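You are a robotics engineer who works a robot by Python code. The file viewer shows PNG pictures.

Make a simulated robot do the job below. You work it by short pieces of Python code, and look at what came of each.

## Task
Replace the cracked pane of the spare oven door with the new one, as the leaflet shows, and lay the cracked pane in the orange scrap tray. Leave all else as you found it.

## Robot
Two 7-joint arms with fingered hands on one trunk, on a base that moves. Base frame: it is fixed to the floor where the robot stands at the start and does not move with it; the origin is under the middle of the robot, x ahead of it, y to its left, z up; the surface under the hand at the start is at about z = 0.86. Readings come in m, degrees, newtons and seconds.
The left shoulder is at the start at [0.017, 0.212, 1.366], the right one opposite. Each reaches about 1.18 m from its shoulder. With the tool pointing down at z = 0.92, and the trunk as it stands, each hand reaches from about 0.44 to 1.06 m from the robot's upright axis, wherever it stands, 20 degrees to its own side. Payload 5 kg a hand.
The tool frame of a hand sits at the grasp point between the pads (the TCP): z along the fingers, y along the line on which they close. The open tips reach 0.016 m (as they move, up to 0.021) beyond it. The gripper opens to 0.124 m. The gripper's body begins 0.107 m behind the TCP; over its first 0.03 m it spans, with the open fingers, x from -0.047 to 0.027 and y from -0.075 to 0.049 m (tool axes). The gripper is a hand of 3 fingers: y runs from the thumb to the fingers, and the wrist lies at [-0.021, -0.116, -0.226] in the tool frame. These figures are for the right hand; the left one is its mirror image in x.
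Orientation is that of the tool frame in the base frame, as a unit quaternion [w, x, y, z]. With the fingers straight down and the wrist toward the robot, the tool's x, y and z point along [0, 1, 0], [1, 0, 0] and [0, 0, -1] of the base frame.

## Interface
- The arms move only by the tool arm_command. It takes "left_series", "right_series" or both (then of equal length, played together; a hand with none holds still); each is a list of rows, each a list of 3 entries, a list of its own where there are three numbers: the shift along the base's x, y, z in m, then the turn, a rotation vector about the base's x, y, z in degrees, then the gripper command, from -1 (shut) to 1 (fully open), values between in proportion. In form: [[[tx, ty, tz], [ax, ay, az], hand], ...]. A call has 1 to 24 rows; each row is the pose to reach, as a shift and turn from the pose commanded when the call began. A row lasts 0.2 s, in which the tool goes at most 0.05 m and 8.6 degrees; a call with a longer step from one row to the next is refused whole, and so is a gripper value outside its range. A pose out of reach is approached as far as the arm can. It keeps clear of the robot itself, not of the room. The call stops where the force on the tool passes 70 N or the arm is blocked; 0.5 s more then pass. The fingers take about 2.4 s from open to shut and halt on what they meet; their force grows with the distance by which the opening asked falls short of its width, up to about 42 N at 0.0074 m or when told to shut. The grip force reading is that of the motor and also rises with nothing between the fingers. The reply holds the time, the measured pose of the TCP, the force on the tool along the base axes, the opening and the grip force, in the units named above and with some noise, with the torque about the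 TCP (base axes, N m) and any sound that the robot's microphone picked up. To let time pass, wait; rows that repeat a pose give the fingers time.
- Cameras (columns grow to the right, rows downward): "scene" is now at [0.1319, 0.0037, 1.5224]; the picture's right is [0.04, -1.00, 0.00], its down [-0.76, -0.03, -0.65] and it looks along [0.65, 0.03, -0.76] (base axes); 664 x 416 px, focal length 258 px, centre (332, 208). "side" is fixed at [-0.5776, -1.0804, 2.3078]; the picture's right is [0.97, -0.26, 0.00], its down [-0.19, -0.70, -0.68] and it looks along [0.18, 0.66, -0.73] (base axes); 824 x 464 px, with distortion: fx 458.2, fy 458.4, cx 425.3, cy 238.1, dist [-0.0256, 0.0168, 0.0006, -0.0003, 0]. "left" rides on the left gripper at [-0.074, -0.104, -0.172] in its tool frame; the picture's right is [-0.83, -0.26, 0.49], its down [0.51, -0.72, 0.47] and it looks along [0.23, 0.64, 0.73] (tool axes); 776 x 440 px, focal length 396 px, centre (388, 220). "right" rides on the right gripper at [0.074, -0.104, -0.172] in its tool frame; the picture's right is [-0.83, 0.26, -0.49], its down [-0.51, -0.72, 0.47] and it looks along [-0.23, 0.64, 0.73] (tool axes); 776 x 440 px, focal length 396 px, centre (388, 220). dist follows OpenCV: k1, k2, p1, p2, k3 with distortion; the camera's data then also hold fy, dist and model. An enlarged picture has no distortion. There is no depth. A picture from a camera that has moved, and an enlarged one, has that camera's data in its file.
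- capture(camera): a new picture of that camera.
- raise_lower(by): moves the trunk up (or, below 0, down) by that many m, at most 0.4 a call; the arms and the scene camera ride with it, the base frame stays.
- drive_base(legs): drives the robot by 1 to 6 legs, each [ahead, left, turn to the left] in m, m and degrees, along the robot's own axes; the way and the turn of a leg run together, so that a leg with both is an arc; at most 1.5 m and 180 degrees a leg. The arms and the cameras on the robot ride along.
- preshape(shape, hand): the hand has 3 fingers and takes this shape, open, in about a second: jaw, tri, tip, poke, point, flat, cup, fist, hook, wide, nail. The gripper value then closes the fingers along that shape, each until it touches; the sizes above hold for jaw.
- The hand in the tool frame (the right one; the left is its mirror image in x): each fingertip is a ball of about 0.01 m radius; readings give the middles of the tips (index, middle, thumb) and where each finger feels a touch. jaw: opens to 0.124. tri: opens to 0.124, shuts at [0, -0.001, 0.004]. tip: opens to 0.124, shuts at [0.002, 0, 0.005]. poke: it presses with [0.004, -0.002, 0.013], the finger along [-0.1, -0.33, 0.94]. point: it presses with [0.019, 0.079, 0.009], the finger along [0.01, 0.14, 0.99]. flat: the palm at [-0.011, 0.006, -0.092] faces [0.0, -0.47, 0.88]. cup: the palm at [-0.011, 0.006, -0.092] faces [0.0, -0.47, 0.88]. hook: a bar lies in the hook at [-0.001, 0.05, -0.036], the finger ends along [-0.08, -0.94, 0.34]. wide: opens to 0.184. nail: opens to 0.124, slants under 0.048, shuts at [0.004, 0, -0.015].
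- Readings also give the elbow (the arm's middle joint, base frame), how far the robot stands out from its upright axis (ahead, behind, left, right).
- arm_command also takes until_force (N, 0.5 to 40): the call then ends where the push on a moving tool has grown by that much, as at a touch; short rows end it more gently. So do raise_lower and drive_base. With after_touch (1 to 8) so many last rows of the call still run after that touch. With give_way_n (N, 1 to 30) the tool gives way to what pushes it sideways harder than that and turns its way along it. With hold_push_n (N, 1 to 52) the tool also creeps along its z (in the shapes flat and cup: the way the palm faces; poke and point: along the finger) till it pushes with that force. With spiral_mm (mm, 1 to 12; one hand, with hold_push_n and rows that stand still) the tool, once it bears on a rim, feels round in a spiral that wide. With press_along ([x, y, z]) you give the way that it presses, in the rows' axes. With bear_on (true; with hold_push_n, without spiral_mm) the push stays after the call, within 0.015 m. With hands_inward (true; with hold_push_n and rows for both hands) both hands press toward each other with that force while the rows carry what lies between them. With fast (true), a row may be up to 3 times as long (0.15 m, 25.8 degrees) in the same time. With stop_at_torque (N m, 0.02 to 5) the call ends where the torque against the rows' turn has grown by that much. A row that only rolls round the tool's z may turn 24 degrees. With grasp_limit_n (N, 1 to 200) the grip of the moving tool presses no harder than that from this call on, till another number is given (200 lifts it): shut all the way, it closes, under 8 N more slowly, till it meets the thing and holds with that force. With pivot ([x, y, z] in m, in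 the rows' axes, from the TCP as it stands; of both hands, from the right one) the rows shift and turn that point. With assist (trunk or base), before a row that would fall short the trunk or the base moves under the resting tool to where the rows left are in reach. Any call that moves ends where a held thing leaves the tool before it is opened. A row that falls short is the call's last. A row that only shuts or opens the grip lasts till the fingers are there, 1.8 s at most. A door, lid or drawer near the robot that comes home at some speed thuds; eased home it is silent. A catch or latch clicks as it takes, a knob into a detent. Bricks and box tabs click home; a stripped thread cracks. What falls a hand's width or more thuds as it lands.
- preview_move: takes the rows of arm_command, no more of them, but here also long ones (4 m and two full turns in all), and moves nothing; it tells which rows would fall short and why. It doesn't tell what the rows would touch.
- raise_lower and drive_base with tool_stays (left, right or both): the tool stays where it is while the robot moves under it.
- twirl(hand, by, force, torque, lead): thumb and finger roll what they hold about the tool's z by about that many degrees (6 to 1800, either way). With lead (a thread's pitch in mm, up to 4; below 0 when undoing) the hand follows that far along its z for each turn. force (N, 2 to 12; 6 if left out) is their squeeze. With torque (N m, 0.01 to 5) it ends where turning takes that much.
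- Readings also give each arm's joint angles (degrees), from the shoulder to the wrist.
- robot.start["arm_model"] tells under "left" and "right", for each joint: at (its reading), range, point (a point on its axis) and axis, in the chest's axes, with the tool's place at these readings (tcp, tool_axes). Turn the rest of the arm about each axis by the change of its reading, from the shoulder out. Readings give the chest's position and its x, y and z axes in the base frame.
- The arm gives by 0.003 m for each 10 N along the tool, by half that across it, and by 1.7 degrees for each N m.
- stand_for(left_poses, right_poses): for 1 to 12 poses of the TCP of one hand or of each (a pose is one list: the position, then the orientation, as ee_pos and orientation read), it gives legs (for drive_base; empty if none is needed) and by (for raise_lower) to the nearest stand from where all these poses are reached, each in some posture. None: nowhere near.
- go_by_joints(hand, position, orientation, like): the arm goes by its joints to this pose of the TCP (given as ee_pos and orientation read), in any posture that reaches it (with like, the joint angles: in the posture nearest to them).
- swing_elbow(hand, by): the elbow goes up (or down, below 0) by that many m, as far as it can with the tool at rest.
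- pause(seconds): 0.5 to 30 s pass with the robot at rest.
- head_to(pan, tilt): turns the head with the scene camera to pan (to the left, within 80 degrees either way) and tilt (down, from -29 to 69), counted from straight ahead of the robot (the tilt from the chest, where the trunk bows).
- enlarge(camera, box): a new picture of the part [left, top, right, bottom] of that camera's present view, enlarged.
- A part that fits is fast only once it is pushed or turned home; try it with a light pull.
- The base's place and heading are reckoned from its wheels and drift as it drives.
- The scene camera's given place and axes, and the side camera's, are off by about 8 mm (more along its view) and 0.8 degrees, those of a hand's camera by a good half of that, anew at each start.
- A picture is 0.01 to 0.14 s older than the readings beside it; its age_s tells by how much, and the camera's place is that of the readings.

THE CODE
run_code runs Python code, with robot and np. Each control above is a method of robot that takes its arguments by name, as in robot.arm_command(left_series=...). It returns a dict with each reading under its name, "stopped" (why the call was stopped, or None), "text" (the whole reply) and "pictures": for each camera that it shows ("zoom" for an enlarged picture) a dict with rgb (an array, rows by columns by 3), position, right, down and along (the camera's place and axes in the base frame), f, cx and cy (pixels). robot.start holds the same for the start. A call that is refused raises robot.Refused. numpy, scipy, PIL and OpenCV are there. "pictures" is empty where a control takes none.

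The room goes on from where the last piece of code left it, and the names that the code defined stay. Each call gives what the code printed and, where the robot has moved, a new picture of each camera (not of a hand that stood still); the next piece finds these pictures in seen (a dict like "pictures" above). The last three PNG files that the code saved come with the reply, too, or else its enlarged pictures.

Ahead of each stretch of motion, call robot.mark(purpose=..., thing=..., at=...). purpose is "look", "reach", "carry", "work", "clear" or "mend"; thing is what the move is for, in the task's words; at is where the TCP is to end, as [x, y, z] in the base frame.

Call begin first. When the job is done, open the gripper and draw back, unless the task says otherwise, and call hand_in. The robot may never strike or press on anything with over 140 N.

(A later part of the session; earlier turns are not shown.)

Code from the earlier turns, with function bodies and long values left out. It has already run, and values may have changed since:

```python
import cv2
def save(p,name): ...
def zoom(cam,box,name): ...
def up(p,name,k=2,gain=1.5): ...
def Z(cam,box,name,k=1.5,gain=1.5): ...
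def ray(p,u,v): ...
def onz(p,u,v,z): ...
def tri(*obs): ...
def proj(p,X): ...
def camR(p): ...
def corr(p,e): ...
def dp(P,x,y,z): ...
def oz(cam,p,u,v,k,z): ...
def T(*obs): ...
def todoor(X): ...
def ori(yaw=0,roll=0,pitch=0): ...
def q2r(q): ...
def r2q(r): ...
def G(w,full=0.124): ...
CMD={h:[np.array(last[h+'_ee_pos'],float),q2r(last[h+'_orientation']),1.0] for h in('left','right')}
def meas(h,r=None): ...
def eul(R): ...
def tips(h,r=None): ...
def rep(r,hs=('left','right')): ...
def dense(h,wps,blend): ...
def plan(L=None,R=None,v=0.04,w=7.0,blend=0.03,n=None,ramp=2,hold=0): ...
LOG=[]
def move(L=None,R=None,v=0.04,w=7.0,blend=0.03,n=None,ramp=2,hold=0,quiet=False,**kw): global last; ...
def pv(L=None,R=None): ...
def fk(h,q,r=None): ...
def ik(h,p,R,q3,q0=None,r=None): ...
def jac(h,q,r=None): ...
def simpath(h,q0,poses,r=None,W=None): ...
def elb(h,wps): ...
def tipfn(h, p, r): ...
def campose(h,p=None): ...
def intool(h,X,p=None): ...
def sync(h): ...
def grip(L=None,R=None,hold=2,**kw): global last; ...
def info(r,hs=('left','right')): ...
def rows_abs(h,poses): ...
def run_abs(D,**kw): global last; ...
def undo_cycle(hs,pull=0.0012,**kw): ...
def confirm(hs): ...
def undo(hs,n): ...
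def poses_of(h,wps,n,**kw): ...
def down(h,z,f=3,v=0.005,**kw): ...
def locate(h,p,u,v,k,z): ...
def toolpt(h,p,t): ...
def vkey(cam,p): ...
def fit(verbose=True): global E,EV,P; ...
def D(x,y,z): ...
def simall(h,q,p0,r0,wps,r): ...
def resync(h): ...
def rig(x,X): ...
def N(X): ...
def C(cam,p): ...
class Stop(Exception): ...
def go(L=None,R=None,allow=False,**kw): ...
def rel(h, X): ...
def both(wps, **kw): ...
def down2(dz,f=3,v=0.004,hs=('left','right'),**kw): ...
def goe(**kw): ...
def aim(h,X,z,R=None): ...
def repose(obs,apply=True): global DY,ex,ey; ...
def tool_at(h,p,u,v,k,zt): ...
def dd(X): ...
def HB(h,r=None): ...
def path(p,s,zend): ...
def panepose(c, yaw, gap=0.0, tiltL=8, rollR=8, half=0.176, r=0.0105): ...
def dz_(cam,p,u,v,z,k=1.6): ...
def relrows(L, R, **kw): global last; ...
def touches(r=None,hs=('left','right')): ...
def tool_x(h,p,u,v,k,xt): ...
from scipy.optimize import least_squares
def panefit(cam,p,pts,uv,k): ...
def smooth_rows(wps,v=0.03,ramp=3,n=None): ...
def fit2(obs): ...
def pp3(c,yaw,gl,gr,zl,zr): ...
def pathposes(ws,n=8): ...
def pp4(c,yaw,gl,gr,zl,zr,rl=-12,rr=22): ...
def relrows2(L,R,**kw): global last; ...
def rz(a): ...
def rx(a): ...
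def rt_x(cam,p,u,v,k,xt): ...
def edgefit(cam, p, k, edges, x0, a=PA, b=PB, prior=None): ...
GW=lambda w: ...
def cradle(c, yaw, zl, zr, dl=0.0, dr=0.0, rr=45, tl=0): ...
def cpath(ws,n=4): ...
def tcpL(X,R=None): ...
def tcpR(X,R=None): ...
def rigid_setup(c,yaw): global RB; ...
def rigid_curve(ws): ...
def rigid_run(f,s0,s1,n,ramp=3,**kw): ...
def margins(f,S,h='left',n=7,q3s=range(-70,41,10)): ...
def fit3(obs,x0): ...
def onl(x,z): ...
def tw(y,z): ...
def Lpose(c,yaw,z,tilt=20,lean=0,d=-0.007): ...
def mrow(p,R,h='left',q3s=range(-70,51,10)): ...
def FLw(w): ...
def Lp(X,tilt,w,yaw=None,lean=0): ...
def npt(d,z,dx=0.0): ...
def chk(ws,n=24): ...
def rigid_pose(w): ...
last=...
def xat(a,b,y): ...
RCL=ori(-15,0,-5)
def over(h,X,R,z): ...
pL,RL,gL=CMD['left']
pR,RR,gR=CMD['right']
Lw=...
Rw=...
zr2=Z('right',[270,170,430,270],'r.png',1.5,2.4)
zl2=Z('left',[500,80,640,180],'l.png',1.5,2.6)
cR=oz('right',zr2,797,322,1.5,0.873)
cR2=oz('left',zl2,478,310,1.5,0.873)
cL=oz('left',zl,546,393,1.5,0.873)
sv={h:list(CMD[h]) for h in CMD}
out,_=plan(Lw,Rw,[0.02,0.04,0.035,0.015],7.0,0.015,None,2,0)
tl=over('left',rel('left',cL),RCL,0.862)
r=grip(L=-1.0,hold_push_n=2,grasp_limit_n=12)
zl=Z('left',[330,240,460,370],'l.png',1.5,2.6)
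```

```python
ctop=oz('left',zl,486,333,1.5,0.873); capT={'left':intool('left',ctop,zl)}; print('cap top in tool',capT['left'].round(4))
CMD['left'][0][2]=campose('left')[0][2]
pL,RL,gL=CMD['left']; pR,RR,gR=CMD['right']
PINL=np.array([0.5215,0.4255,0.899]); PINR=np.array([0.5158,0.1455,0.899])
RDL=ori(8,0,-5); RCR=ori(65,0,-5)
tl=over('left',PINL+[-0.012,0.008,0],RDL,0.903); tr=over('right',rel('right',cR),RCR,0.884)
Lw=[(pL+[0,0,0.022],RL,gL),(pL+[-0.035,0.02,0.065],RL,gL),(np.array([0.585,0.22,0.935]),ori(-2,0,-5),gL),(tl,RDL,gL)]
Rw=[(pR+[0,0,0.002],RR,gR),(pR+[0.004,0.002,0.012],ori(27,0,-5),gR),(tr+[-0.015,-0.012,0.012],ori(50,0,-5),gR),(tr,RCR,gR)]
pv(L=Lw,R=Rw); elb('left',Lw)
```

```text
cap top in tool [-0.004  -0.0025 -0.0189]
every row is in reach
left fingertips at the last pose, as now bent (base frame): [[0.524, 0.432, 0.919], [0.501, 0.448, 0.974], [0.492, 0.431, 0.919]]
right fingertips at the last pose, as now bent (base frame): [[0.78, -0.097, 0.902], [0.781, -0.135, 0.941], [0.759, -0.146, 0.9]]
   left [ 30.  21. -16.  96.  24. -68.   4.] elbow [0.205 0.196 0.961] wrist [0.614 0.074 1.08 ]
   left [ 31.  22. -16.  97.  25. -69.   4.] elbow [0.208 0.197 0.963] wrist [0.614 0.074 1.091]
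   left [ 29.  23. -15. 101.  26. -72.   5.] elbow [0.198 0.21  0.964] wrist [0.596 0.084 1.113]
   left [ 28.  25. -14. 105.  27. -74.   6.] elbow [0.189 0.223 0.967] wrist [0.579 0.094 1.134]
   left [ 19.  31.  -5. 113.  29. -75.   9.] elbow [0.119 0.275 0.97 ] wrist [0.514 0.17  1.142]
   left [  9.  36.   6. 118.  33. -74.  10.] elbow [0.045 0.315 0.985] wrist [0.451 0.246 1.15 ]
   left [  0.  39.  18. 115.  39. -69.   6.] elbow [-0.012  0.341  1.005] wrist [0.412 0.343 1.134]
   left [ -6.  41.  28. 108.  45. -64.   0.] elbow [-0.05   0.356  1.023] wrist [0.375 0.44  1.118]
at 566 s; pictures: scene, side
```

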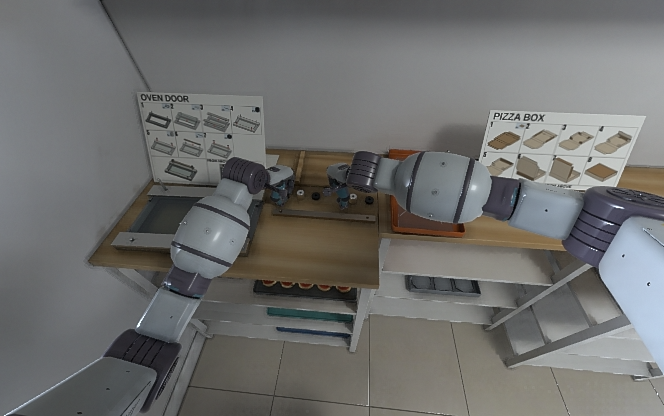

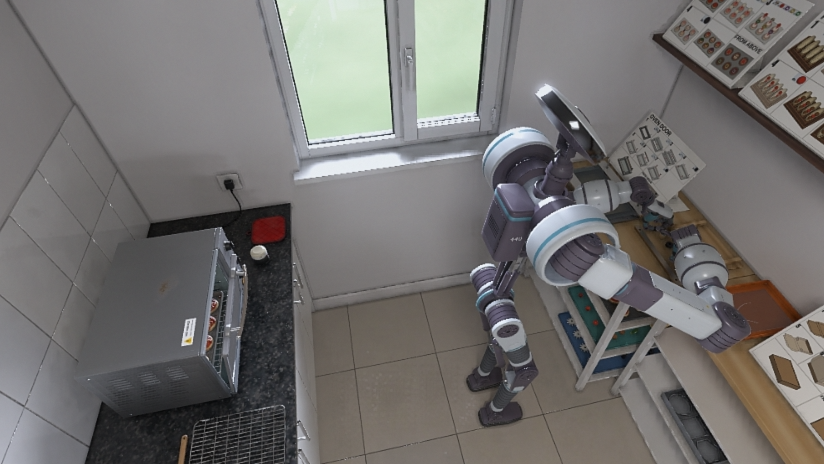

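```python
robot.mark(purpose='carry',thing='left black cap',at=tl.tolist())
r=go(L=Lw,R=Rw,v=[0.012,0.03,0.04,0.035],blend=0.015); touches(); print(last['stands out'])
zl=Z('left',[330,240,470,380],'l.png',1.5,2.6); zr=Z('right',[310,230,450,370],'r.png',1.5,2.2)
for h in ('left','right'): print(h,CMD[h][0],meas(h)[0],campose(h)[0])
```

```text
left [0.5122 0.4372 0.9011] [ 7.41  0.07 -5.1 ] F [0.2, 0.5, 0.3] T [0.03, -0.01, 0.0] w 0.0112 gf 12.0 idx [-0.0064  0.0132 -0.0152] th [-0.0037 -0.0191 -0.0176] elb [-0.05  0.35  1.02]
  right [ 0.7742 -0.1229  0.885 ] [65.12  0.08 -4.98] F [-0.6, -0.6, 0.5] T [-0.02, 0.01, 0.0] w 0.034 gf 0.0 idx [ 0.004   0.0255 -0.0147] th [ 0.0029 -0.0267 -0.0168] elb [ 0.44 -0.56  1.22]
   > left_touch: [[-0.0053, 0.0056, -0.0151], -, [-0.0039, -0.0107, -0.016]]
   left touch [0.5172 0.4312 0.9173] offset [-7.6  0.1 -0.8] elev -5.6
   left touch [0.5009 0.4304 0.9168] offset [ 8.5  0.9 -0.9] elev -5.8
[0.819, 0.26, 0.686, 0.46]
left [0.5114 0.4373 0.903 ] [0.5123 0.4359 0.9018] [0.5122 0.4372 0.9011]
right [ 0.7738 -0.1219  0.884 ] [ 0.7747 -0.1216  0.8849] [ 0.7742 -0.1229  0.885 ]
at 570 s; pictures: scene, right, left, side, l.png, r.png
```

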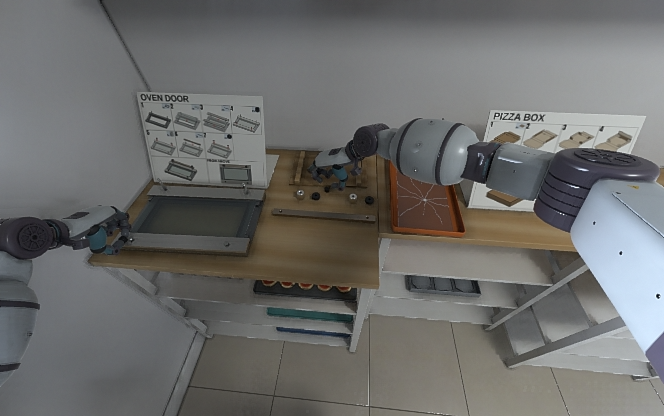

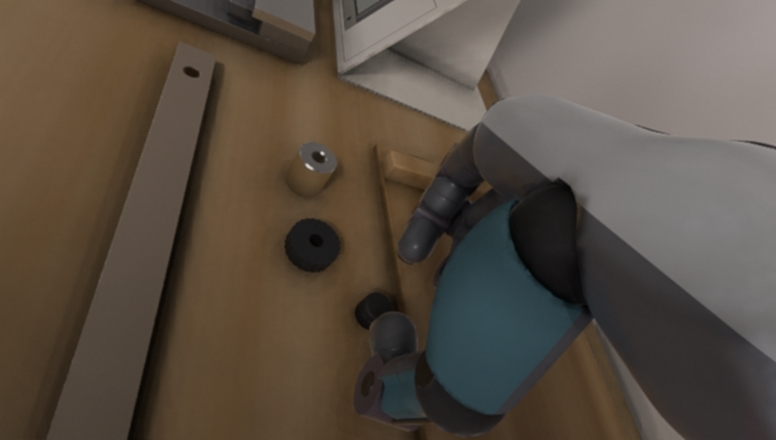

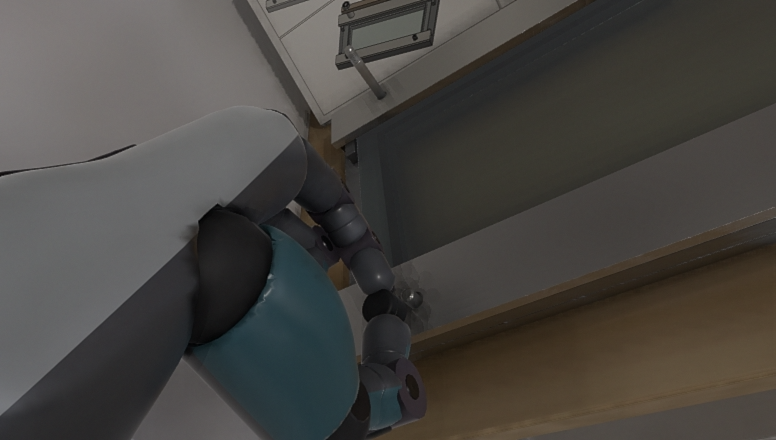

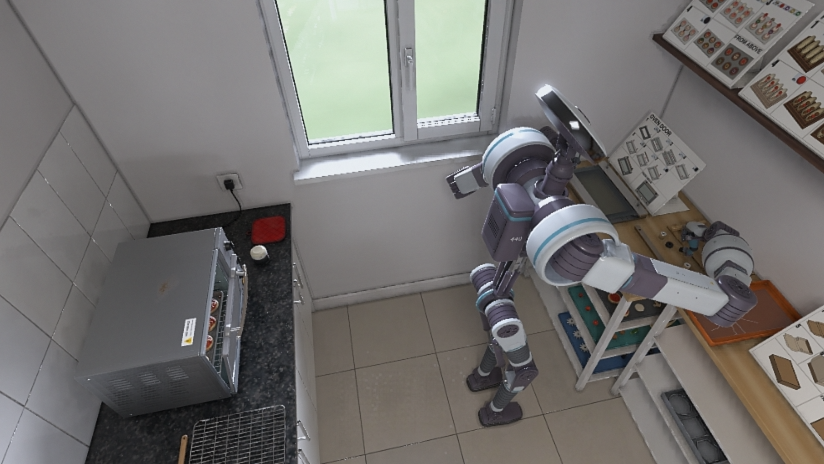

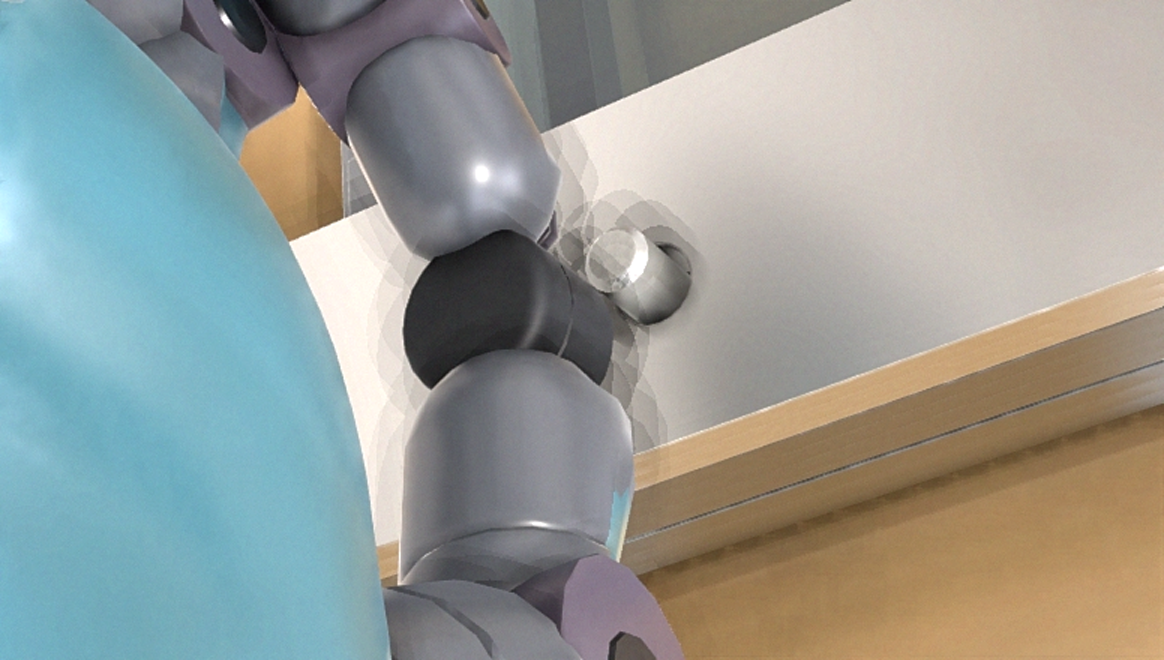

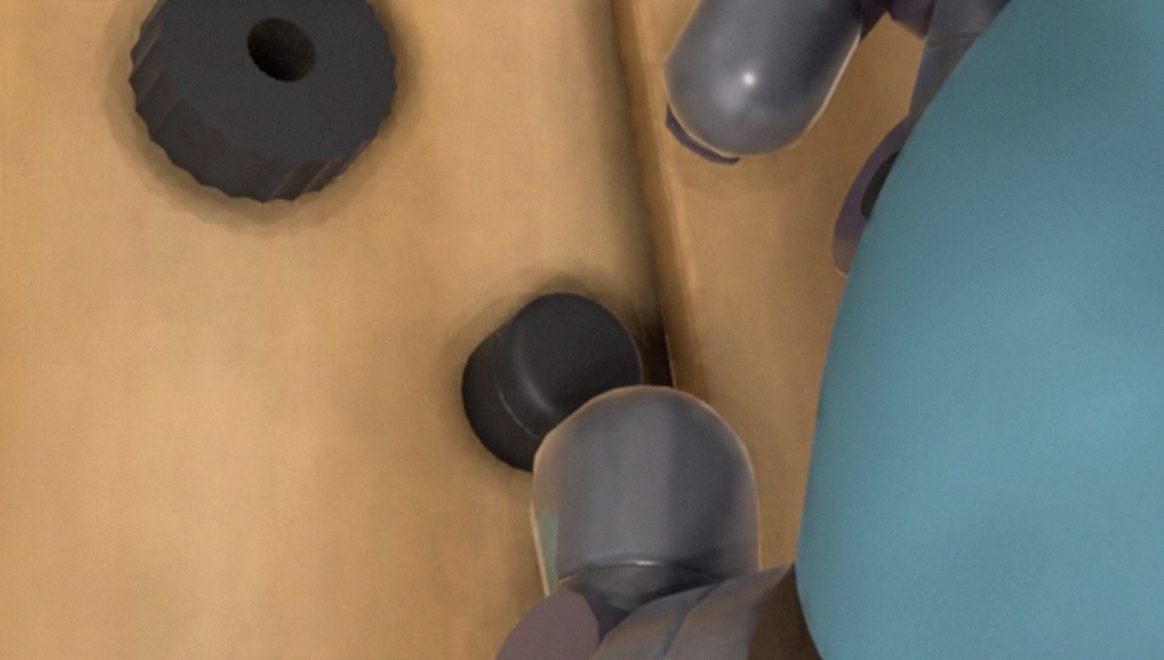

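```python
def cylfit(cam,p,k,pts,c0,r,h,axis=(0,0,1),rr=0.0012,zfix=True):
    # pts: silhouette pixels of an upright cylinder (top centre c0); returns its top centre
    pc=C(cam,p); ax=np.array(axis,float); u=np.cross(ax,[1,0,0]); u/=np.linalg.norm(u); v=np.cross(ax,u)
    th=np.linspace(0,2*np.pi,120,endpoint=False); ring=np.cos(th)[:,None]*u+np.sin(th)[:,None]*v
    def hull(c):
        X=np.vstack([c+ring*(r-rr),c-ax*rr*0.3+ring*(r-rr*0.3),c-ax*rr+ring*r,c-ax*h+ring*r])
        d=X-np.array(pc['position']); z=d@np.array(pc['along'])
        uv=np.c_[pc['cx']+pc['f']*(d@np.array(pc['right']))/z,pc['cy']+pc['f']*(d@np.array(pc['down']))/z]*k
        return cv2.convexHull(uv.astype(np.float32))
    def res(x):
        H=hull(np.r_[x[:2]/1000+c0[:2],c0[2]]); return np.array([cv2.pointPolygonTest(H,(float(a),float(b)),True) for a,b in pts])
    s=least_squares(res,[0,0],diff_step=None,jac=lambda x:np.array([(res(x+e*0.05)-res(x-e*0.05))/0.1 for e in np.eye(2)]).T)
    return np.r_[s.x/1000+c0[:2],c0[2]].round(5),s.fun.round(1)
pl,Rl=campose('left',zl); c0=pl+Rl.apply(capT['left']); print(c0)
ptsL=[(403,330),(412,288),(433,260),(505,230),(528,237),(580,275),(605,305),(613,342),(603,383),(428,385),(410,360)]
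for dz in (-0.001,0,0.001):
    print(cylfit('left',zl,1.5,ptsL,c0+[0,0,dz],0.009,0.013))
pinL=oz('left',zl,613,259,1.5,0.899); print('pin',pinL, 'hole',oz('left',zl,655,283,1.5,0.891))
ptsR=[(462,388),(473,352),(498,328),(535,300),(568,292),(605,305),(632,335),(641,372),(480,440),(530,470)]
print(cylfit('right',zr,1.5,ptsR,cR,0.009,0.013)); print('board',oz('right',zr,612,0,1.5,0.86),oz('right',zr,665,320,1.5,0.86))
```

```text
[0.5086 0.4327 0.9197]
(array([0.5094, 0.4328, 0.9187]), array([ 0.1, -1.1,  0.9,  1.5,  1.2, -1. ,  1.7,  0.9, -0.2,  2.2,  1.5]))
(array([0.5087, 0.4323, 0.9197]), array([ 0.7, -0.6,  1.3,  1.8,  1.5, -0.7,  2.2,  1.7,  0.7,  3.1,  2.3]))
(array([0.5081, 0.4318, 0.9207]), array([ 1.4, -0. ,  1.8,  2.2,  1.9, -0.3,  2.8,  2.5,  1.7,  4. ,  3.1]))
pin [0.5211 0.4257 0.899 ] hole [0.5212 0.4246 0.891 ]
(array([ 0.772 , -0.1221,  0.873 ]), array([0.4, 0.6, 0. , 2. , 0.8, 0.1, 0.1, 2.9, 0.4, 2.8]))
board [ 0.7949 -0.0605  0.86  ] [ 0.7942 -0.11    0.86  ]
at 570 s; pictures: none, as the robot has not moved
```

```python
pL,RL,gL=CMD['left']; pR,RR,gR=CMD['right']
dl=np.array([0.5211-0.5087,0.4257-0.4323,0])
tr=over('right',rel('right',[0.7718,-0.1221,0.873]),RCR,0.862)
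robot.mark(purpose='reach',thing='right black cap',at=[tr[0],tr[1],0.855])
r=go(L=[(pL+dl*0.9+[0,0,-0.002],RL,gL),(pL+dl+[0,0,-0.005],RL,gL)],R=[((pR+tr)/2,RR,gR),(tr,RR,gR)],v=0.007,ramp=1,blend=0.003)
r=down2(0.011,f=2.0,v=0.002,hs=('right',)); touches(hs=('right',))
r=grip(R=-1.0,hold_push_n=2,grasp_limit_n=12); info(r,('right',)); touches(hs=('right',))
zl=Z('left',[330,240,470,380],'l.png',1.5,2.6); zr=Z('right',[320,230,450,360],'r.png',1.5,2.4)
for h in ('left','right'): print(h,CMD[h][0],meas(h)[0],campose(h)[0])
```

```text
left [0.5256 0.4319 0.8965] [ 7.55  0.26 -5.12] F [-0.5, -0.1, 0.2] T [0.0, 0.01, 0.03] w 0.0112 gf 11.9 idx [-0.0064  0.0132 -0.0152] th [-0.0037 -0.0191 -0.0176] elb [-0.04  0.35  1.02]
  right [ 0.7753 -0.1198  0.8611] [65.15  0.11 -4.92] F [-0.3, -0.4, -0.2] T [-0.02, 0.0, -0.01] w 0.034 gf 0.0 idx [ 0.004   0.0255 -0.0147] th [ 0.0029 -0.0267 -0.0168] elb [ 0.44 -0.55  1.21]
   > left_touch: [[-0.0049, 0.0057, -0.0147], -, [-0.0039, -0.0111, -0.0161]]
down: stopped in row 6 (right hand): the force on the tool changed by as much as 
  right [ 0.7747 -0.1212  0.8558] [65.16  0.12 -4.84] F [-0.7, 0.8, 0.6] T [0.0, 0.01, 0.01] w 0.034 gf 0.1 idx [ 0.004   0.0255 -0.0147] th [ 0.0029 -0.0267 -0.0168] elb [ 0.44 -0.55  1.21]
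   > left_touch: [[-0.0055, 0.0063, -0.0143], -, [-0.0036, -0.0106, -0.0151]]
   > right_touch: [-, -, [0.0033, -0.0282, -0.0055]]
   right touch [ 0.7603 -0.1437  0.8592] offset [ -0.6  -0.3 -11.4] elev -86.7
  right [ 0.7744 -0.1196  0.855 ] [65.23  0.1  -4.87] F [0.3, -0.48, 3.22] T [-0.01, 0.03, 0.03] w 0.0117 gf 12.5 idx [ 0.0066  0.0136 -0.0146] th [ 0.0017 -0.0188 -0.0165] elb [ 0.44 -0.55  1.2 ]
   > left_touch: [[-0.0053, 0.0061, -0.0143], -, [-0.0037, -0.0107, -0.0158]]
   > right_touch: [[0.005, 0.0062, -0.0158], -, [0.003, -0.0119, -0.0153]]
   right touch [ 0.7724 -0.1132  0.8725] offset [-1.7 -7.5  0.6] elev 4.2
   right touch [ 0.7667 -0.1304  0.8704] offset [ 1.8  6.9 -0.6] elev -4.9
left [0.5238 0.4307 0.898 ] [0.525  0.4306 0.8974] [0.5255 0.4316 0.8968]
right [ 0.7756 -0.1204  0.856 ] [ 0.7749 -0.1197  0.8562] [ 0.7744 -0.1196  0.855 ]
at 576 s; pictures: scene, right, left, side, l.png, r.png
```

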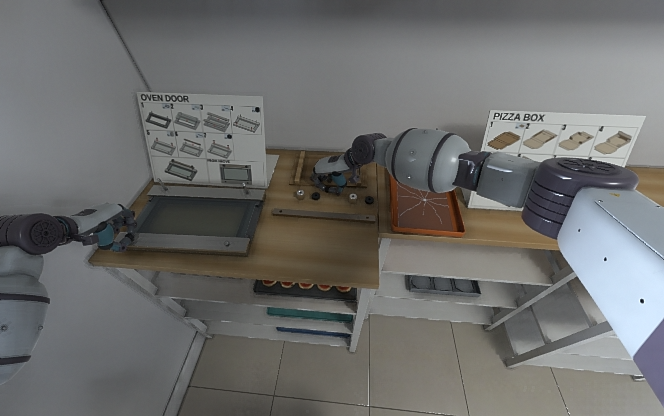

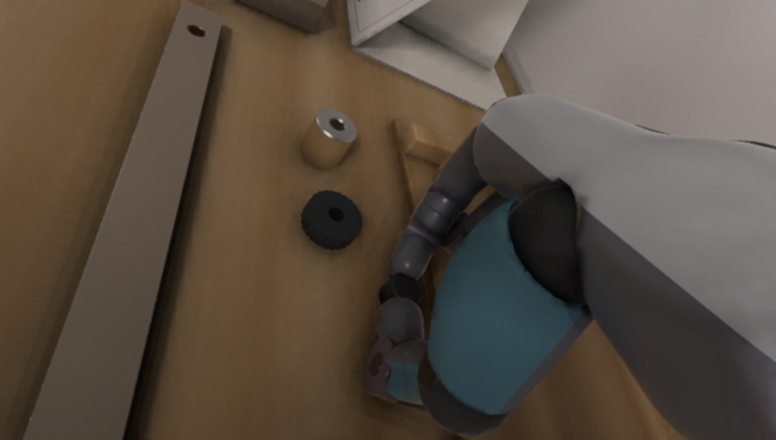

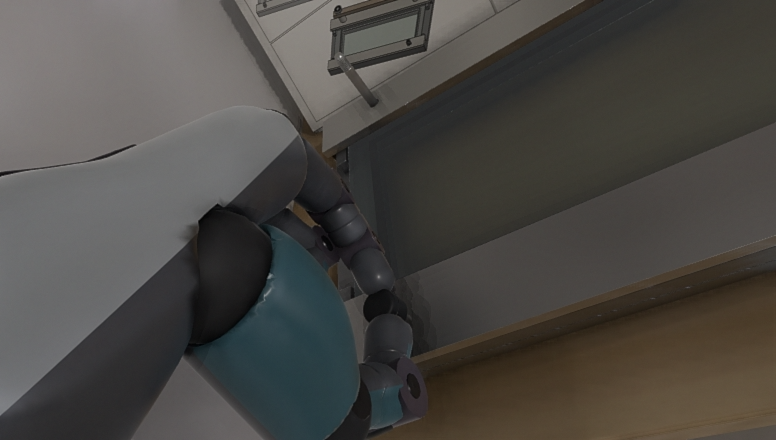

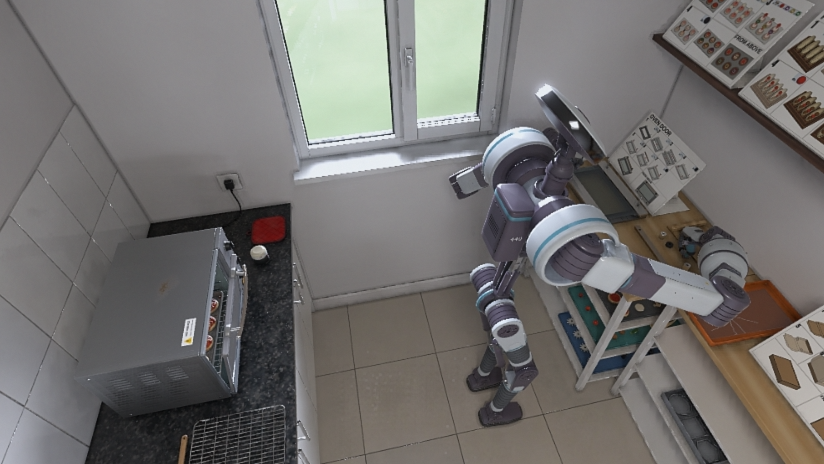

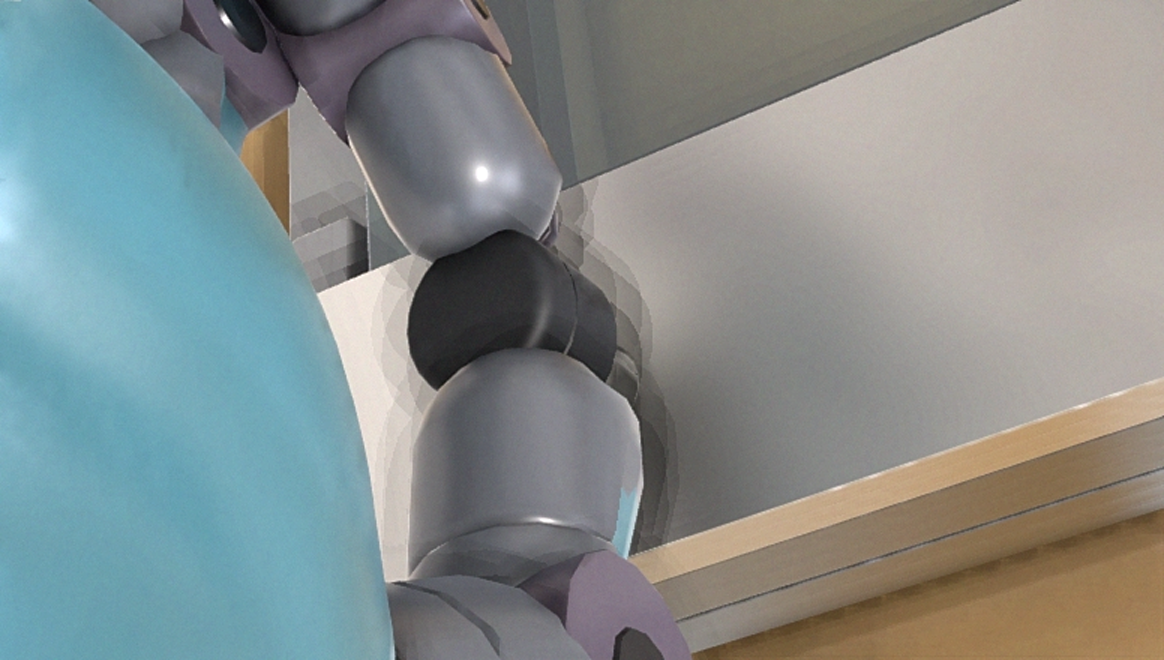

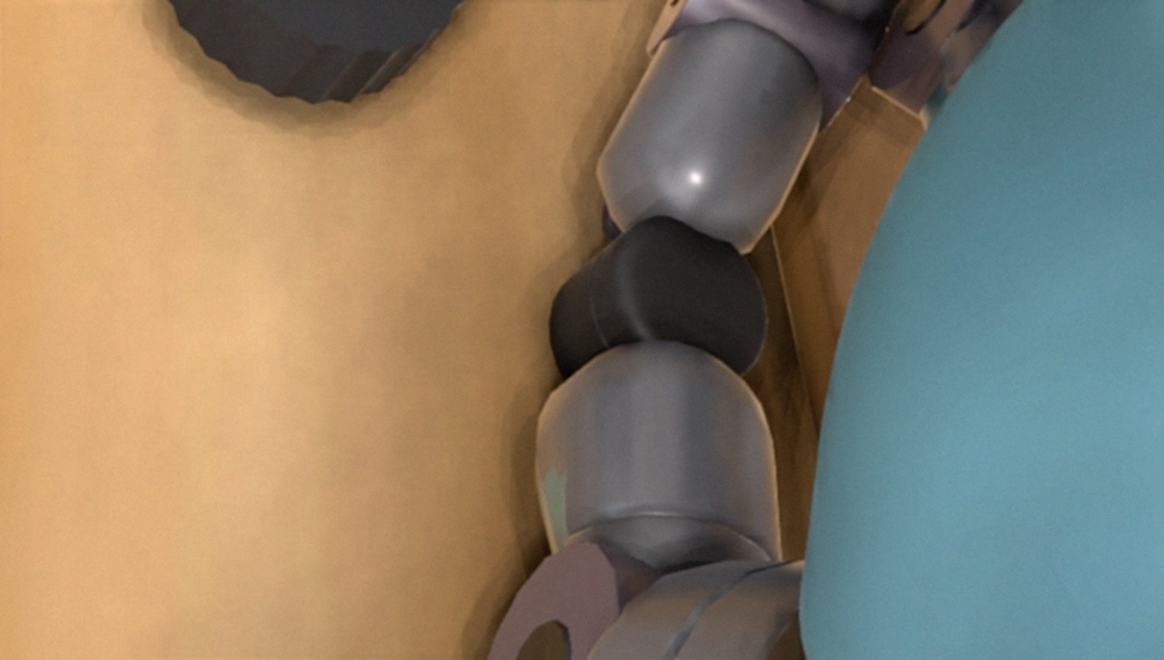

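```python
pl,Rl=campose('left',zl); c0=pl+Rl.apply(capT['left'])
ptsL=[(408,328),(416,286),(436,260),(507,230),(530,237),(583,274),(608,303),(617,340),(607,381),(436,388),(414,360)]
cLn,res=cylfit('left',zl,1.5,ptsL,c0,0.009,0.013); print(cLn,res,'to pin',(pinL-cLn).round(4))
print('strip edges',[oz('left',zl,u,v,1.5,0.891) for u,v in [(320,293),(1020,0),(635,553),(1163,380)]])
print('hole rim pts',[oz('left',zl,u,v,1.5,0.891) for u,v in [(620,349),(633,362),(637,385)]])
for u,v in [(620,349),(633,362),(637,385)]: print(np.linalg.norm(oz('left',zl,u,v,1.5,0.891)[:2]-[0.5215,0.4248]))
ptsR=[(549,325),(556,293),(585,262),(640,222),(662,214),(745,255),(761,285),(766,320),(758,352),(742,375),(563,377)]
cRn,res=cylfit('right',zr,1.5,ptsR,np.array([0.771,-0.122,0.873]),0.009,0.013); capT['right']=intool('right',cRn,zr); print(cRn,res,capT['right'].round(4))
```

```text
[0.5219 0.4263 0.9153] [ 2.1 -1.   1.   2.1  2.5 -0.8  2.2  1.6  1.5  3.3  2.7] to pin [-0.0008 -0.0005 -0.0163]
strip edges [array([0.5484, 0.462 , 0.891 ]), array([0.5474, 0.3695, 0.891 ]), array([0.5035, 0.4246, 0.891 ]), array([0.5024, 0.3692, 0.891 ])]
hole rim pts [array([0.5258, 0.4227, 0.891 ]), array([0.5237, 0.4214, 0.891 ]), array([0.521 , 0.4214, 0.891 ])]
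0.004785394445602229
0.0040496913462633784
0.0034365680554879225
[ 0.7699 -0.1216  0.873 ] [ 1.3  0.6 -0.4  3.2  0.8 -0.8 -0.2  1.8  2.9  1.3  1. ] [ 0.0033 -0.0021 -0.0182]
at 576 s; pictures: none, as the robot has not moved
```

```python
robot.mark(purpose='work',thing='left black cap',at=[0.524,0.431,0.886])
r=down2(0.014,f=3,v=0.0015,hs=('left',)); touches(hs=('left',)); print(last['text'].split('\n')[-2:])
zl=Z('left',[330,240,470,380],'l.png',1.3,2.6)
```

```text
down: stopped in row 4 (left hand): the force on the tool changed by as much as w
  left [0.5248 0.4309 0.8957] [ 7.53  0.15 -5.2 ] F [-0.6, -0.5, 0.1] T [0.03, -0.01, -0.02] w 0.0101 gf 11.6 idx [-0.006   0.013  -0.0139] th [-0.0044 -0.0196 -0.0169] elb [-0.04  0.35  1.02]
   > left_touch: [[-0.0047, 0.0066, -0.0152], -, [-0.004, -0.0109, -0.0161]]
   > right_touch: [[0.0051, 0.0055, -0.0157], -, [0.0032, -0.0119, -0.0153]]
   left touch [0.5298 0.426  0.9105] offset [-6.6  0.4  0.7] elev 6.4
   left touch [0.5124 0.4244 0.9099] offset [ 8.6  1.5 -0. ] elev -0.3
['stops so far: 1', "stopped in row 4 (left hand): the force on the tool changed by as much as was asked; the commanded pose now lies on the row's line, as far along as the tool got"]
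at 577 s; pictures: scene, side, l.png
```

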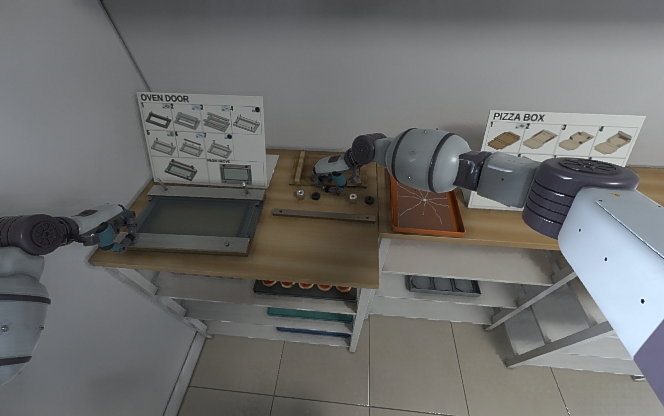

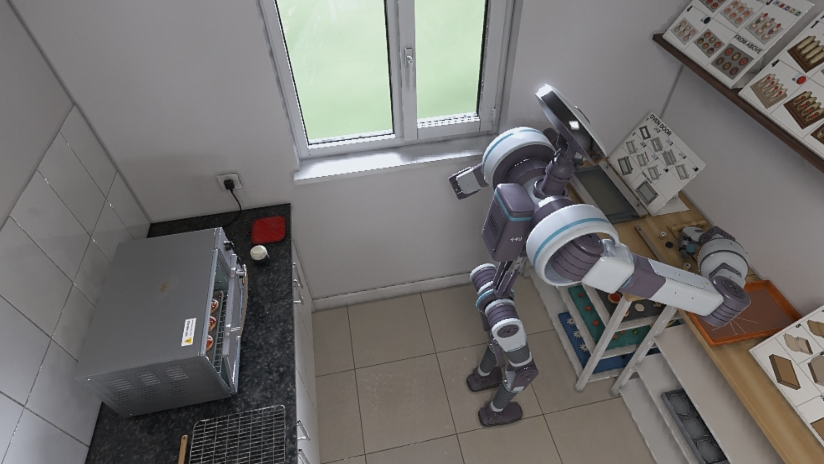

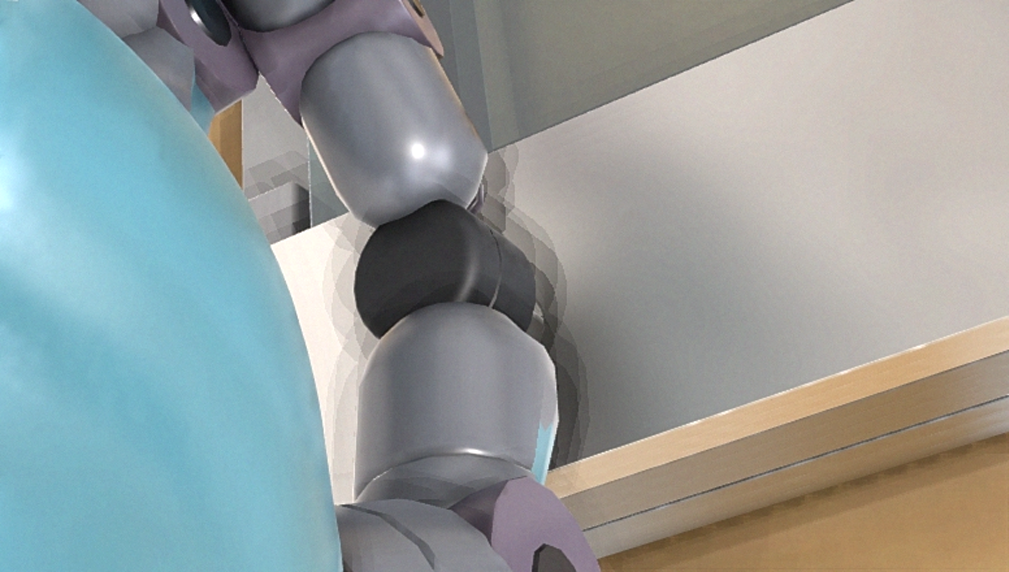

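```python
r=robot.arm_command(left_series=[[[0,0,0],[0,0,0],-1.0]]*4,hold_push_n=12,spiral_mm=2.5,press_along=[0,0,-1],grasp_limit_n=15); last=r; LOG.append(r); resync('left')
info(r,('left',)); touches(hs=('left',))
zl=Z('left',[330,240,470,380],'l.png',1.3,2.6)
```

```text
left [0.5248 0.4298 0.8854] [ 7.59  0.14 -5.3 ] F [-1.51, -0.12, 4.93] T [-0.1, 0.09, 0.02] w 0.011 gf 14.9 idx [-0.0055  0.0134 -0.0147] th [-0.0023 -0.0187 -0.0163] elb [-0.04  0.35  1.02]
   > left_touch: [[-0.0048, 0.0058, -0.0151], -, [-0.0025, -0.0146, -0.0124]]
   > right_touch: [[0.0058, 0.0073, -0.0147], -, [0.0029, -0.0113, -0.0165]]
   > the left tool went since the first touch: [-0.0001, -0.0007, -0.0003]
   left touch [0.5287 0.4255 0.9032] offset [-7.6 -0.3 -0.3] elev -2.2
   left touch [0.5085 0.4251 0.8986] offset [ 4.4  0.4 -3.5] elev -38.3
at 594 s; pictures: scene, left, side, l.png
```

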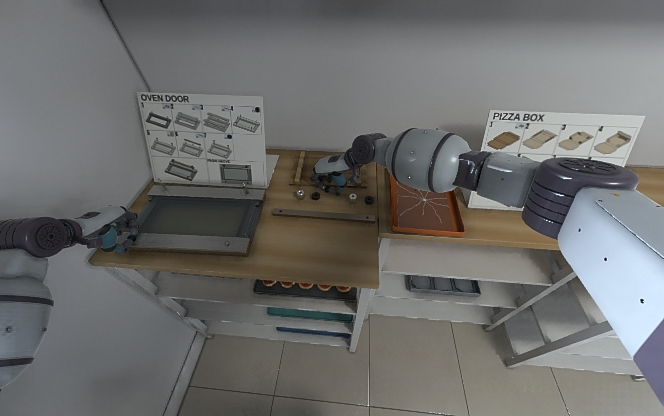

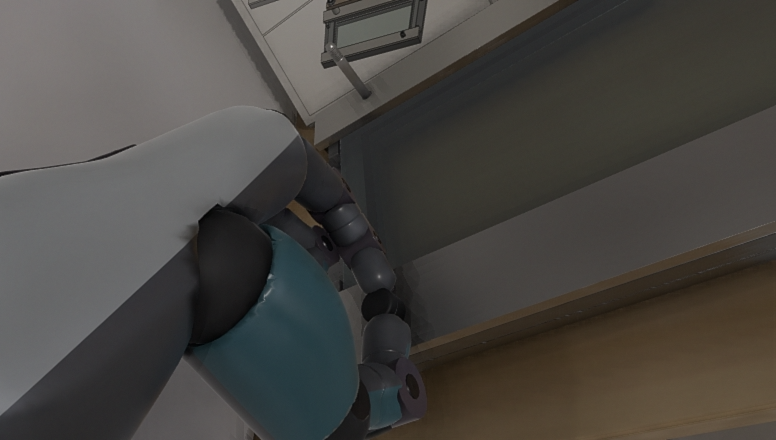

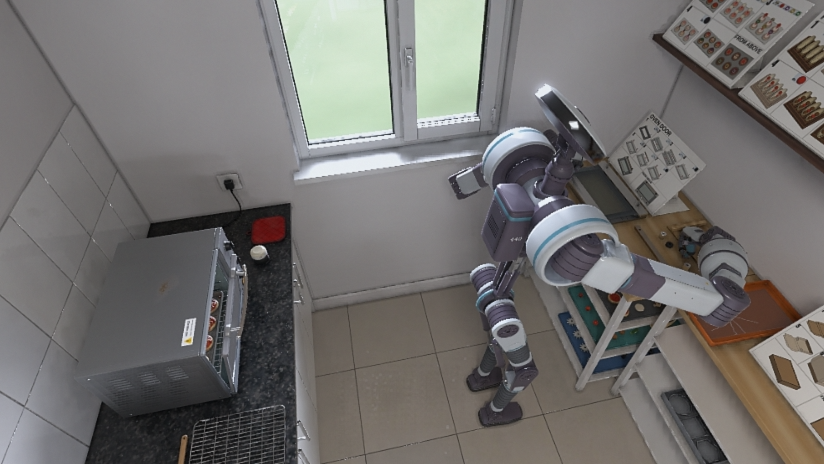

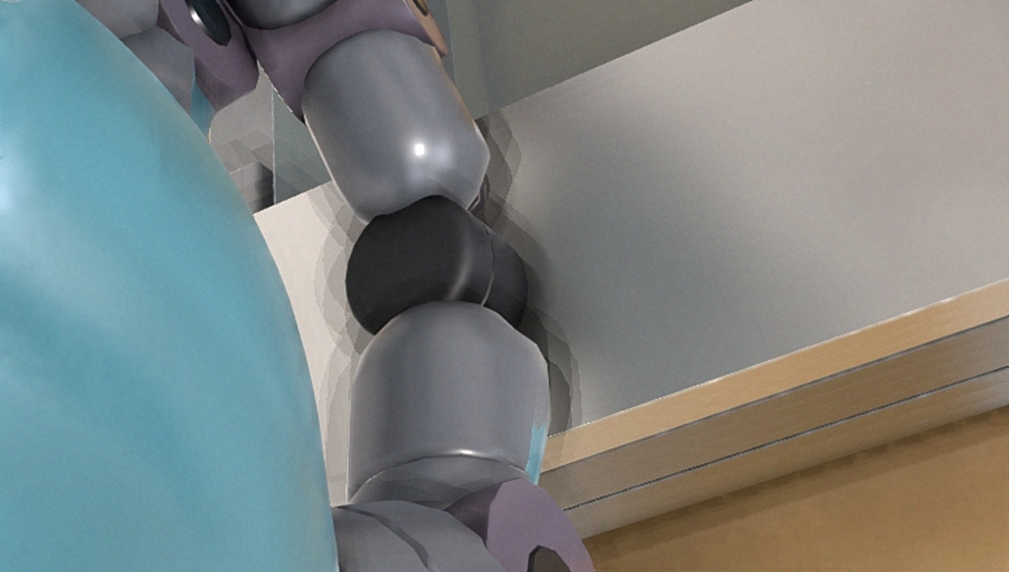

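```python
print(last['text'][-300:]); print([k for k in last if 'sound' in k or 'hear' in k or 'mic' in k])
ptsL=[(346,277),(353,240),(370,217),(435,195),(456,201),(500,235),(520,260),(527,287),(519,328),(375,334),(353,310)]
for z in (0.903,0.904,0.905,0.906):
    c,res=cylfit('left',zl,1.3,ptsL,np.array([0.5215,0.4257,z]),0.009,0.013); print(c,res)
print('strip edges',[oz('left',zl,u,v,1.3,0.891) for u,v in [(254,214),(752,0),(548,437),(1008,279)]])
for i,r in enumerate(LOG[38:70]):
    t=[l for l in r['text'].split('\n') if 'click' in l or 'sound' in l or 'heard' in l or 'pop' in l]
    print(i+38,r['clock'],np.round(r['left_ee_pos'],4),r['left_force'],np.round(r['right_ee_pos'],4),r['right_force'],t)
```

```text
travel left (down, up): [-0.552, 0.011]
robot x, y, heading: [0.0033, -0.1825, -0.0]
stands out: [0.82, 0.26, 0.68, 0.448]
chest position: [-0.0057, -0.1829, 1.3735]
chest axes: [[0.9865, -0.0023, -0.1639], [0.0024, 1.0, 0.0005], [0.1639, -0.0009, 0.9865]]
head pan, tilt: [2.5, 49.5]
stops so far: 1
[]
[0.523  0.4259 0.903 ] [ 0.9 -2.5 -1.8  2.3  0.3 -0.5  1.6  0.1 -2.5  1.1  1.6]
[0.5223 0.4254 0.904 ] [ 1.5 -2.  -1.4  2.6  0.7 -0.2  2.1  0.8 -1.7  1.9  2.3]
[0.5216 0.4249 0.905 ] [ 2.1 -1.6 -1.   2.9  1.   0.1  2.5  1.4 -0.9  2.7  3.1]
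[0.5209 0.4243 0.906 ] [ 2.7 -1.1 -0.6  3.3  1.3  0.4  3.   2.1 -0.1  3.5  3.8]
strip edges [array([0.5472, 0.4559, 0.891 ]), array([0.5464, 0.3809, 0.891 ]), array([0.5023, 0.4168, 0.891 ]), array([0.5016, 0.364 , 0.891 ])]
38 184.1 [ 0.7343 -0.035   0.893 ] [0.5, 0.1, -0.6] [ 0.7268 -0.2131  0.893 ] [-0.4, 0.2, -0.1] []
39 185.4 [ 0.7356 -0.033   0.8794] [0.5, 0.3, -0.1] [ 0.7264 -0.2133  0.8798] [0.4, -0.2, -0.3] []
40 186.4 [ 0.7352 -0.0329  0.8793] [0.3, -0.2, 0.7] [ 0.7262 -0.2133  0.8794] [0.3, -0.6, 0.3] []
41 187.9 [ 0.7356 -0.0328  0.8794] [0.7, -0.9, 0.5] [ 0.725  -0.2122  0.8804] [-0.3, 0.3, 0.3] []
42 192.0 [0.5206 0.4289 0.9296] [0.3, -0.7, 0.9] [0.5088 0.1477 0.9295] [-0.6, 0.2, -0.9] []
43 193.2 [0.5203 0.4281 0.9134] [-0.1, -0.3, 0.0] [0.5078 0.1483 0.913 ] [0.2, -0.4, -0.3] []
44 194.7 [0.5203 0.4284 0.9133] [-0.3, -0.7, 0.5] [0.5071 0.1481 0.9084] [-0.1, -0.1, 0.5] []
45 196.3 [0.521  0.4286 0.9065] [-1.9, 0.2, -0.2] [0.507  0.1481 0.9085] [1.5, -0.2, -0.8] []
46 197.8 [0.5192 0.4296 0.9081] [0.1, -0.9, 2.4] [0.5051 0.1497 0.9088] [-6.4, 8.6, 0.2] []
47 199.2 [0.5208 0.4262 0.9077] [4.1, -0.9, -1.1] [0.5032 0.1486 0.916 ] [-8.3, -1.5, 5.8] []
48 200.5 [0.521  0.4263 0.9076] [-0.2, -1.8, 0.2] [0.5109 0.1471 0.9184] [-0.4, -0.1, 0.3] []
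49 202.2 [0.5215 0.4266 0.9125] [-0.3, 0.1, 0.3] [0.5105 0.1474 0.9183] [-0.3, -0.2, 0.4] ['heard: pop']
50 204.0 [0.521  0.4257 0.9317] [0.4, -0.2, -0.5] [0.5174 0.1425 0.9047] [0.1, 0.0, -0.6] []
51 205.7 [0.5211 0.4258 0.9318] [0.0, 0.9, -0.7] [0.5183 0.1434 0.9087] [-0.1, 0.7, 0.2] []
52 207.5 [0.521  0.4258 0.9319] [0.1, 0.5, 0.1] [0.5178 0.1434 0.9085] [-0.8, -0.7, 0.0] []
53 210.8 [0.521  0.4257 0.932 ] [-0.8, -0.2, -0.8] [0.5162 0.1422 0.9094] [-2.1, -2.8, -0.3] []
54 213.0 [0.5215 0.4264 0.9308] [-0.4, 0.1, 0.9] [0.5174 0.1439 0.9208] [0.1, -0.1, 0.1] []
55 214.8 [0.5214 0.4262 0.9307] [0.9, -0.2, -0.1] [0.5171 0.1424 0.9129] [-0.5, 0.1, 0.0] []
56 216.2 [0.5214 0.4263 0.9305] [1.1, -0.3, -0.4] [0.5185 0.1439 0.9092] [-0.3, 0.3, 1.1] []
57 218.6 [0.5213 0.4261 0.9306] [-0.8, -0.2, -0.5] [0.5208 0.1451 0.9093] [1.9, 1.1, 4.1] []
58 220.4 [0.5211 0.4259 0.9311] [0.6, 0.0, -1.1] [0.5184 0.1443 0.9083] [-0.9, -1.2, 4.5] []
59 221.9 [0.5212 0.4261 0.9308] [1.0, 0.4, -1.1] [0.5198 0.1441 0.9081] [1.1, 1.1, 5.6] []
60 223.5 [0.5218 0.4263 0.9309] [0.2, -0.3, -0.4] [0.5202 0.1441 0.9109] [3.4, -1.2, -2.6] []
61 224.6 [0.5211 0.4259 0.9303] [0.2, 0.0, -0.2] [0.5205 0.1442 0.9187] [2.8, -0.3, 7.0] []
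62 226.0 [0.5215 0.4263 0.931 ] [-0.3, 0.3, 0.8] [0.5197 0.1451 0.9221] [-0.1, 0.5, -0.8] []
63 229.6 [0.5214 0.4262 0.9307] [0.4, -0.4, 0.3] [0.5195 0.1452 0.9219] [-0.2, 0.1, 0.0] []
64 231.2 [0.5214 0.4264 0.9307] [0.4, 0.4, -0.7] [0.5208 0.1459 0.8931] [0.7, -0.5, -0.4] []
65 232.9 [0.5213 0.4262 0.9307] [0.3, -0.5, -0.7] [0.5203 0.1448 0.8867] [0.2, -0.2, 2.2] []
66 235.6 [0.5212 0.4261 0.9306] [-0.5, -0.3, -0.1] [0.5209 0.1448 0.8862] [-0.2, 0.4, 3.2] []
67 236.6 [0.5213 0.4261 0.9308] [-0.4, 0.4, -0.6] [0.5206 0.145  0.8864] [-0.2, -0.3, 5.3] []
68 237.7 [0.5216 0.4265 0.9304] [-0.6, 1.0, 0.0] [0.521  0.144  0.9084] [0.2, -0.4, 0.2] ['heard: pop']
69 241.5 [0.7371 0.0191 0.8831] [0.8, 0.9, 0.1] [ 0.7219 -0.1579  0.8614] [0.4, -1.0, 0.1] []
at 594 s; pictures: none, as the robot has not moved
```

```python
def mix(hand_rows,**plan_kw):
    # hand_rows: {hand: list of (pos,Rot,grip)} given row by row; the other hand is planned
    global last
    kw=plan_kw.pop('kw',{})
    out,ends=plan(plan_kw.get('L'),plan_kw.get('R'),plan_kw.get('v',0.04),plan_kw.get('w',7.0),plan_kw.get('blend',0.02),None,plan_kw.get('ramp',2),0)
    n=max(len(x) for x in list(out.values())+list(hand_rows.values()))
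    for k in out: out[k]=out[k]+[out[k][-1]]*(n-len(out[k]))
    for h,ps in hand_rows.items():
        out[h+'_series']=rows_abs(h,list(ps)+[ps[-1]]*(n-len(ps))); ends[h]=[np.array(ps[-1][0],float),ps[-1][1],ps[-1][2]]
    r=robot.arm_command(**out,**kw); last=r; LOG.append(r)
    for h in ends:
        CMD[h]=list(ends[h])
        if r['stopped']: resync(h)
    info(r); return r
CMD['right'][0][2]=campose('right')[0][2]
pL,RL,gL=CMD['left']; pR,RR,gR=CMD['right']
RDR=ori(25,0,-5)
tr=over('right',PINR-rz(25).apply([0.012,0.008,0]),RDR,0.903)
Rw=[(pR+[0,0,0.024],RR,gR),(pR+[-0.04,0.02,0.062],ori(60,0,-5),gR),(np.array([0.58,0.06,0.93]),ori(35,0,-5),gR),(tr,RDR,gR)]
q=pL+[-0.0005,0,0]
Lr=[(pL+[0,0,0.001],RL,G(0.028)),(pL+[0,0,0.001],RL,G(0.028)),(pL+[0,0,0.006],RL,G(0.028)),(q+[0,0,0.014],RL,G(0.028)),(q+[0,0,0.019],RL,G(0.028)),(q+[0,0,0.019],RL,G(0.028)),(q+[0,0,0.019],RL,-1.0)]
robot.mark(purpose='carry',thing='right black cap',at=tr.tolist())
r=mix({'left':Lr},R=Rw,v=[0.012,0.03,0.04,0.03],blend=0.015); touches()
zl=Z('left',[330,240,470,380],'l.png',1.5,2.6); zr=Z('right',[315,230,455,370],'r.png',1.5,2.4)
for h in ('left','right'): print(h,CMD[h][0],meas(h)[0],campose(h)[0])
```

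```text
left [0.5244 0.4287 0.9015] [ 7.62  0.1  -5.15] F [-0.7, -0.2, -0.4] T [0.0, 0.03, -0.02] w 0.0 gf 15.5 idx [-0.0077  0.0047 -0.0143] th [-0.0033 -0.0093 -0.017 ] elb [-0.04  0.36  1.02]
  right [0.5121 0.131  0.902 ] [25.08  0.12 -4.77] F [0.1, -0.1, 0.1] T [0.04, -0.01, -0.02] w 0.0106 gf 11.8 idx [ 0.0066  0.0136 -0.0146] th [ 0.003  -0.0182 -0.0176] elb [ 0.43 -0.39  1.13]
   > right_touch: [[0.0042, 0.0073, -0.0155], -, [0.0032, -0.0112, -0.0168]]
   > heard: snap
   right touch [0.5154 0.1381 0.9181] offset [-4.7 -4.9  0.4] elev 3.1
   right touch [0.4991 0.1293 0.9178] offset [ 6.3  3.2 -0.2] elev -1.7
left [0.5237 0.4298 0.9055] [0.5242 0.4289 0.9029] [0.5244 0.4287 0.9015]
right [0.512 0.131 0.903] [0.5118 0.1318 0.902 ] [0.5121 0.131  0.902 ]
at 598 s; pictures: scene, right, left, side, l.png, r.png
```

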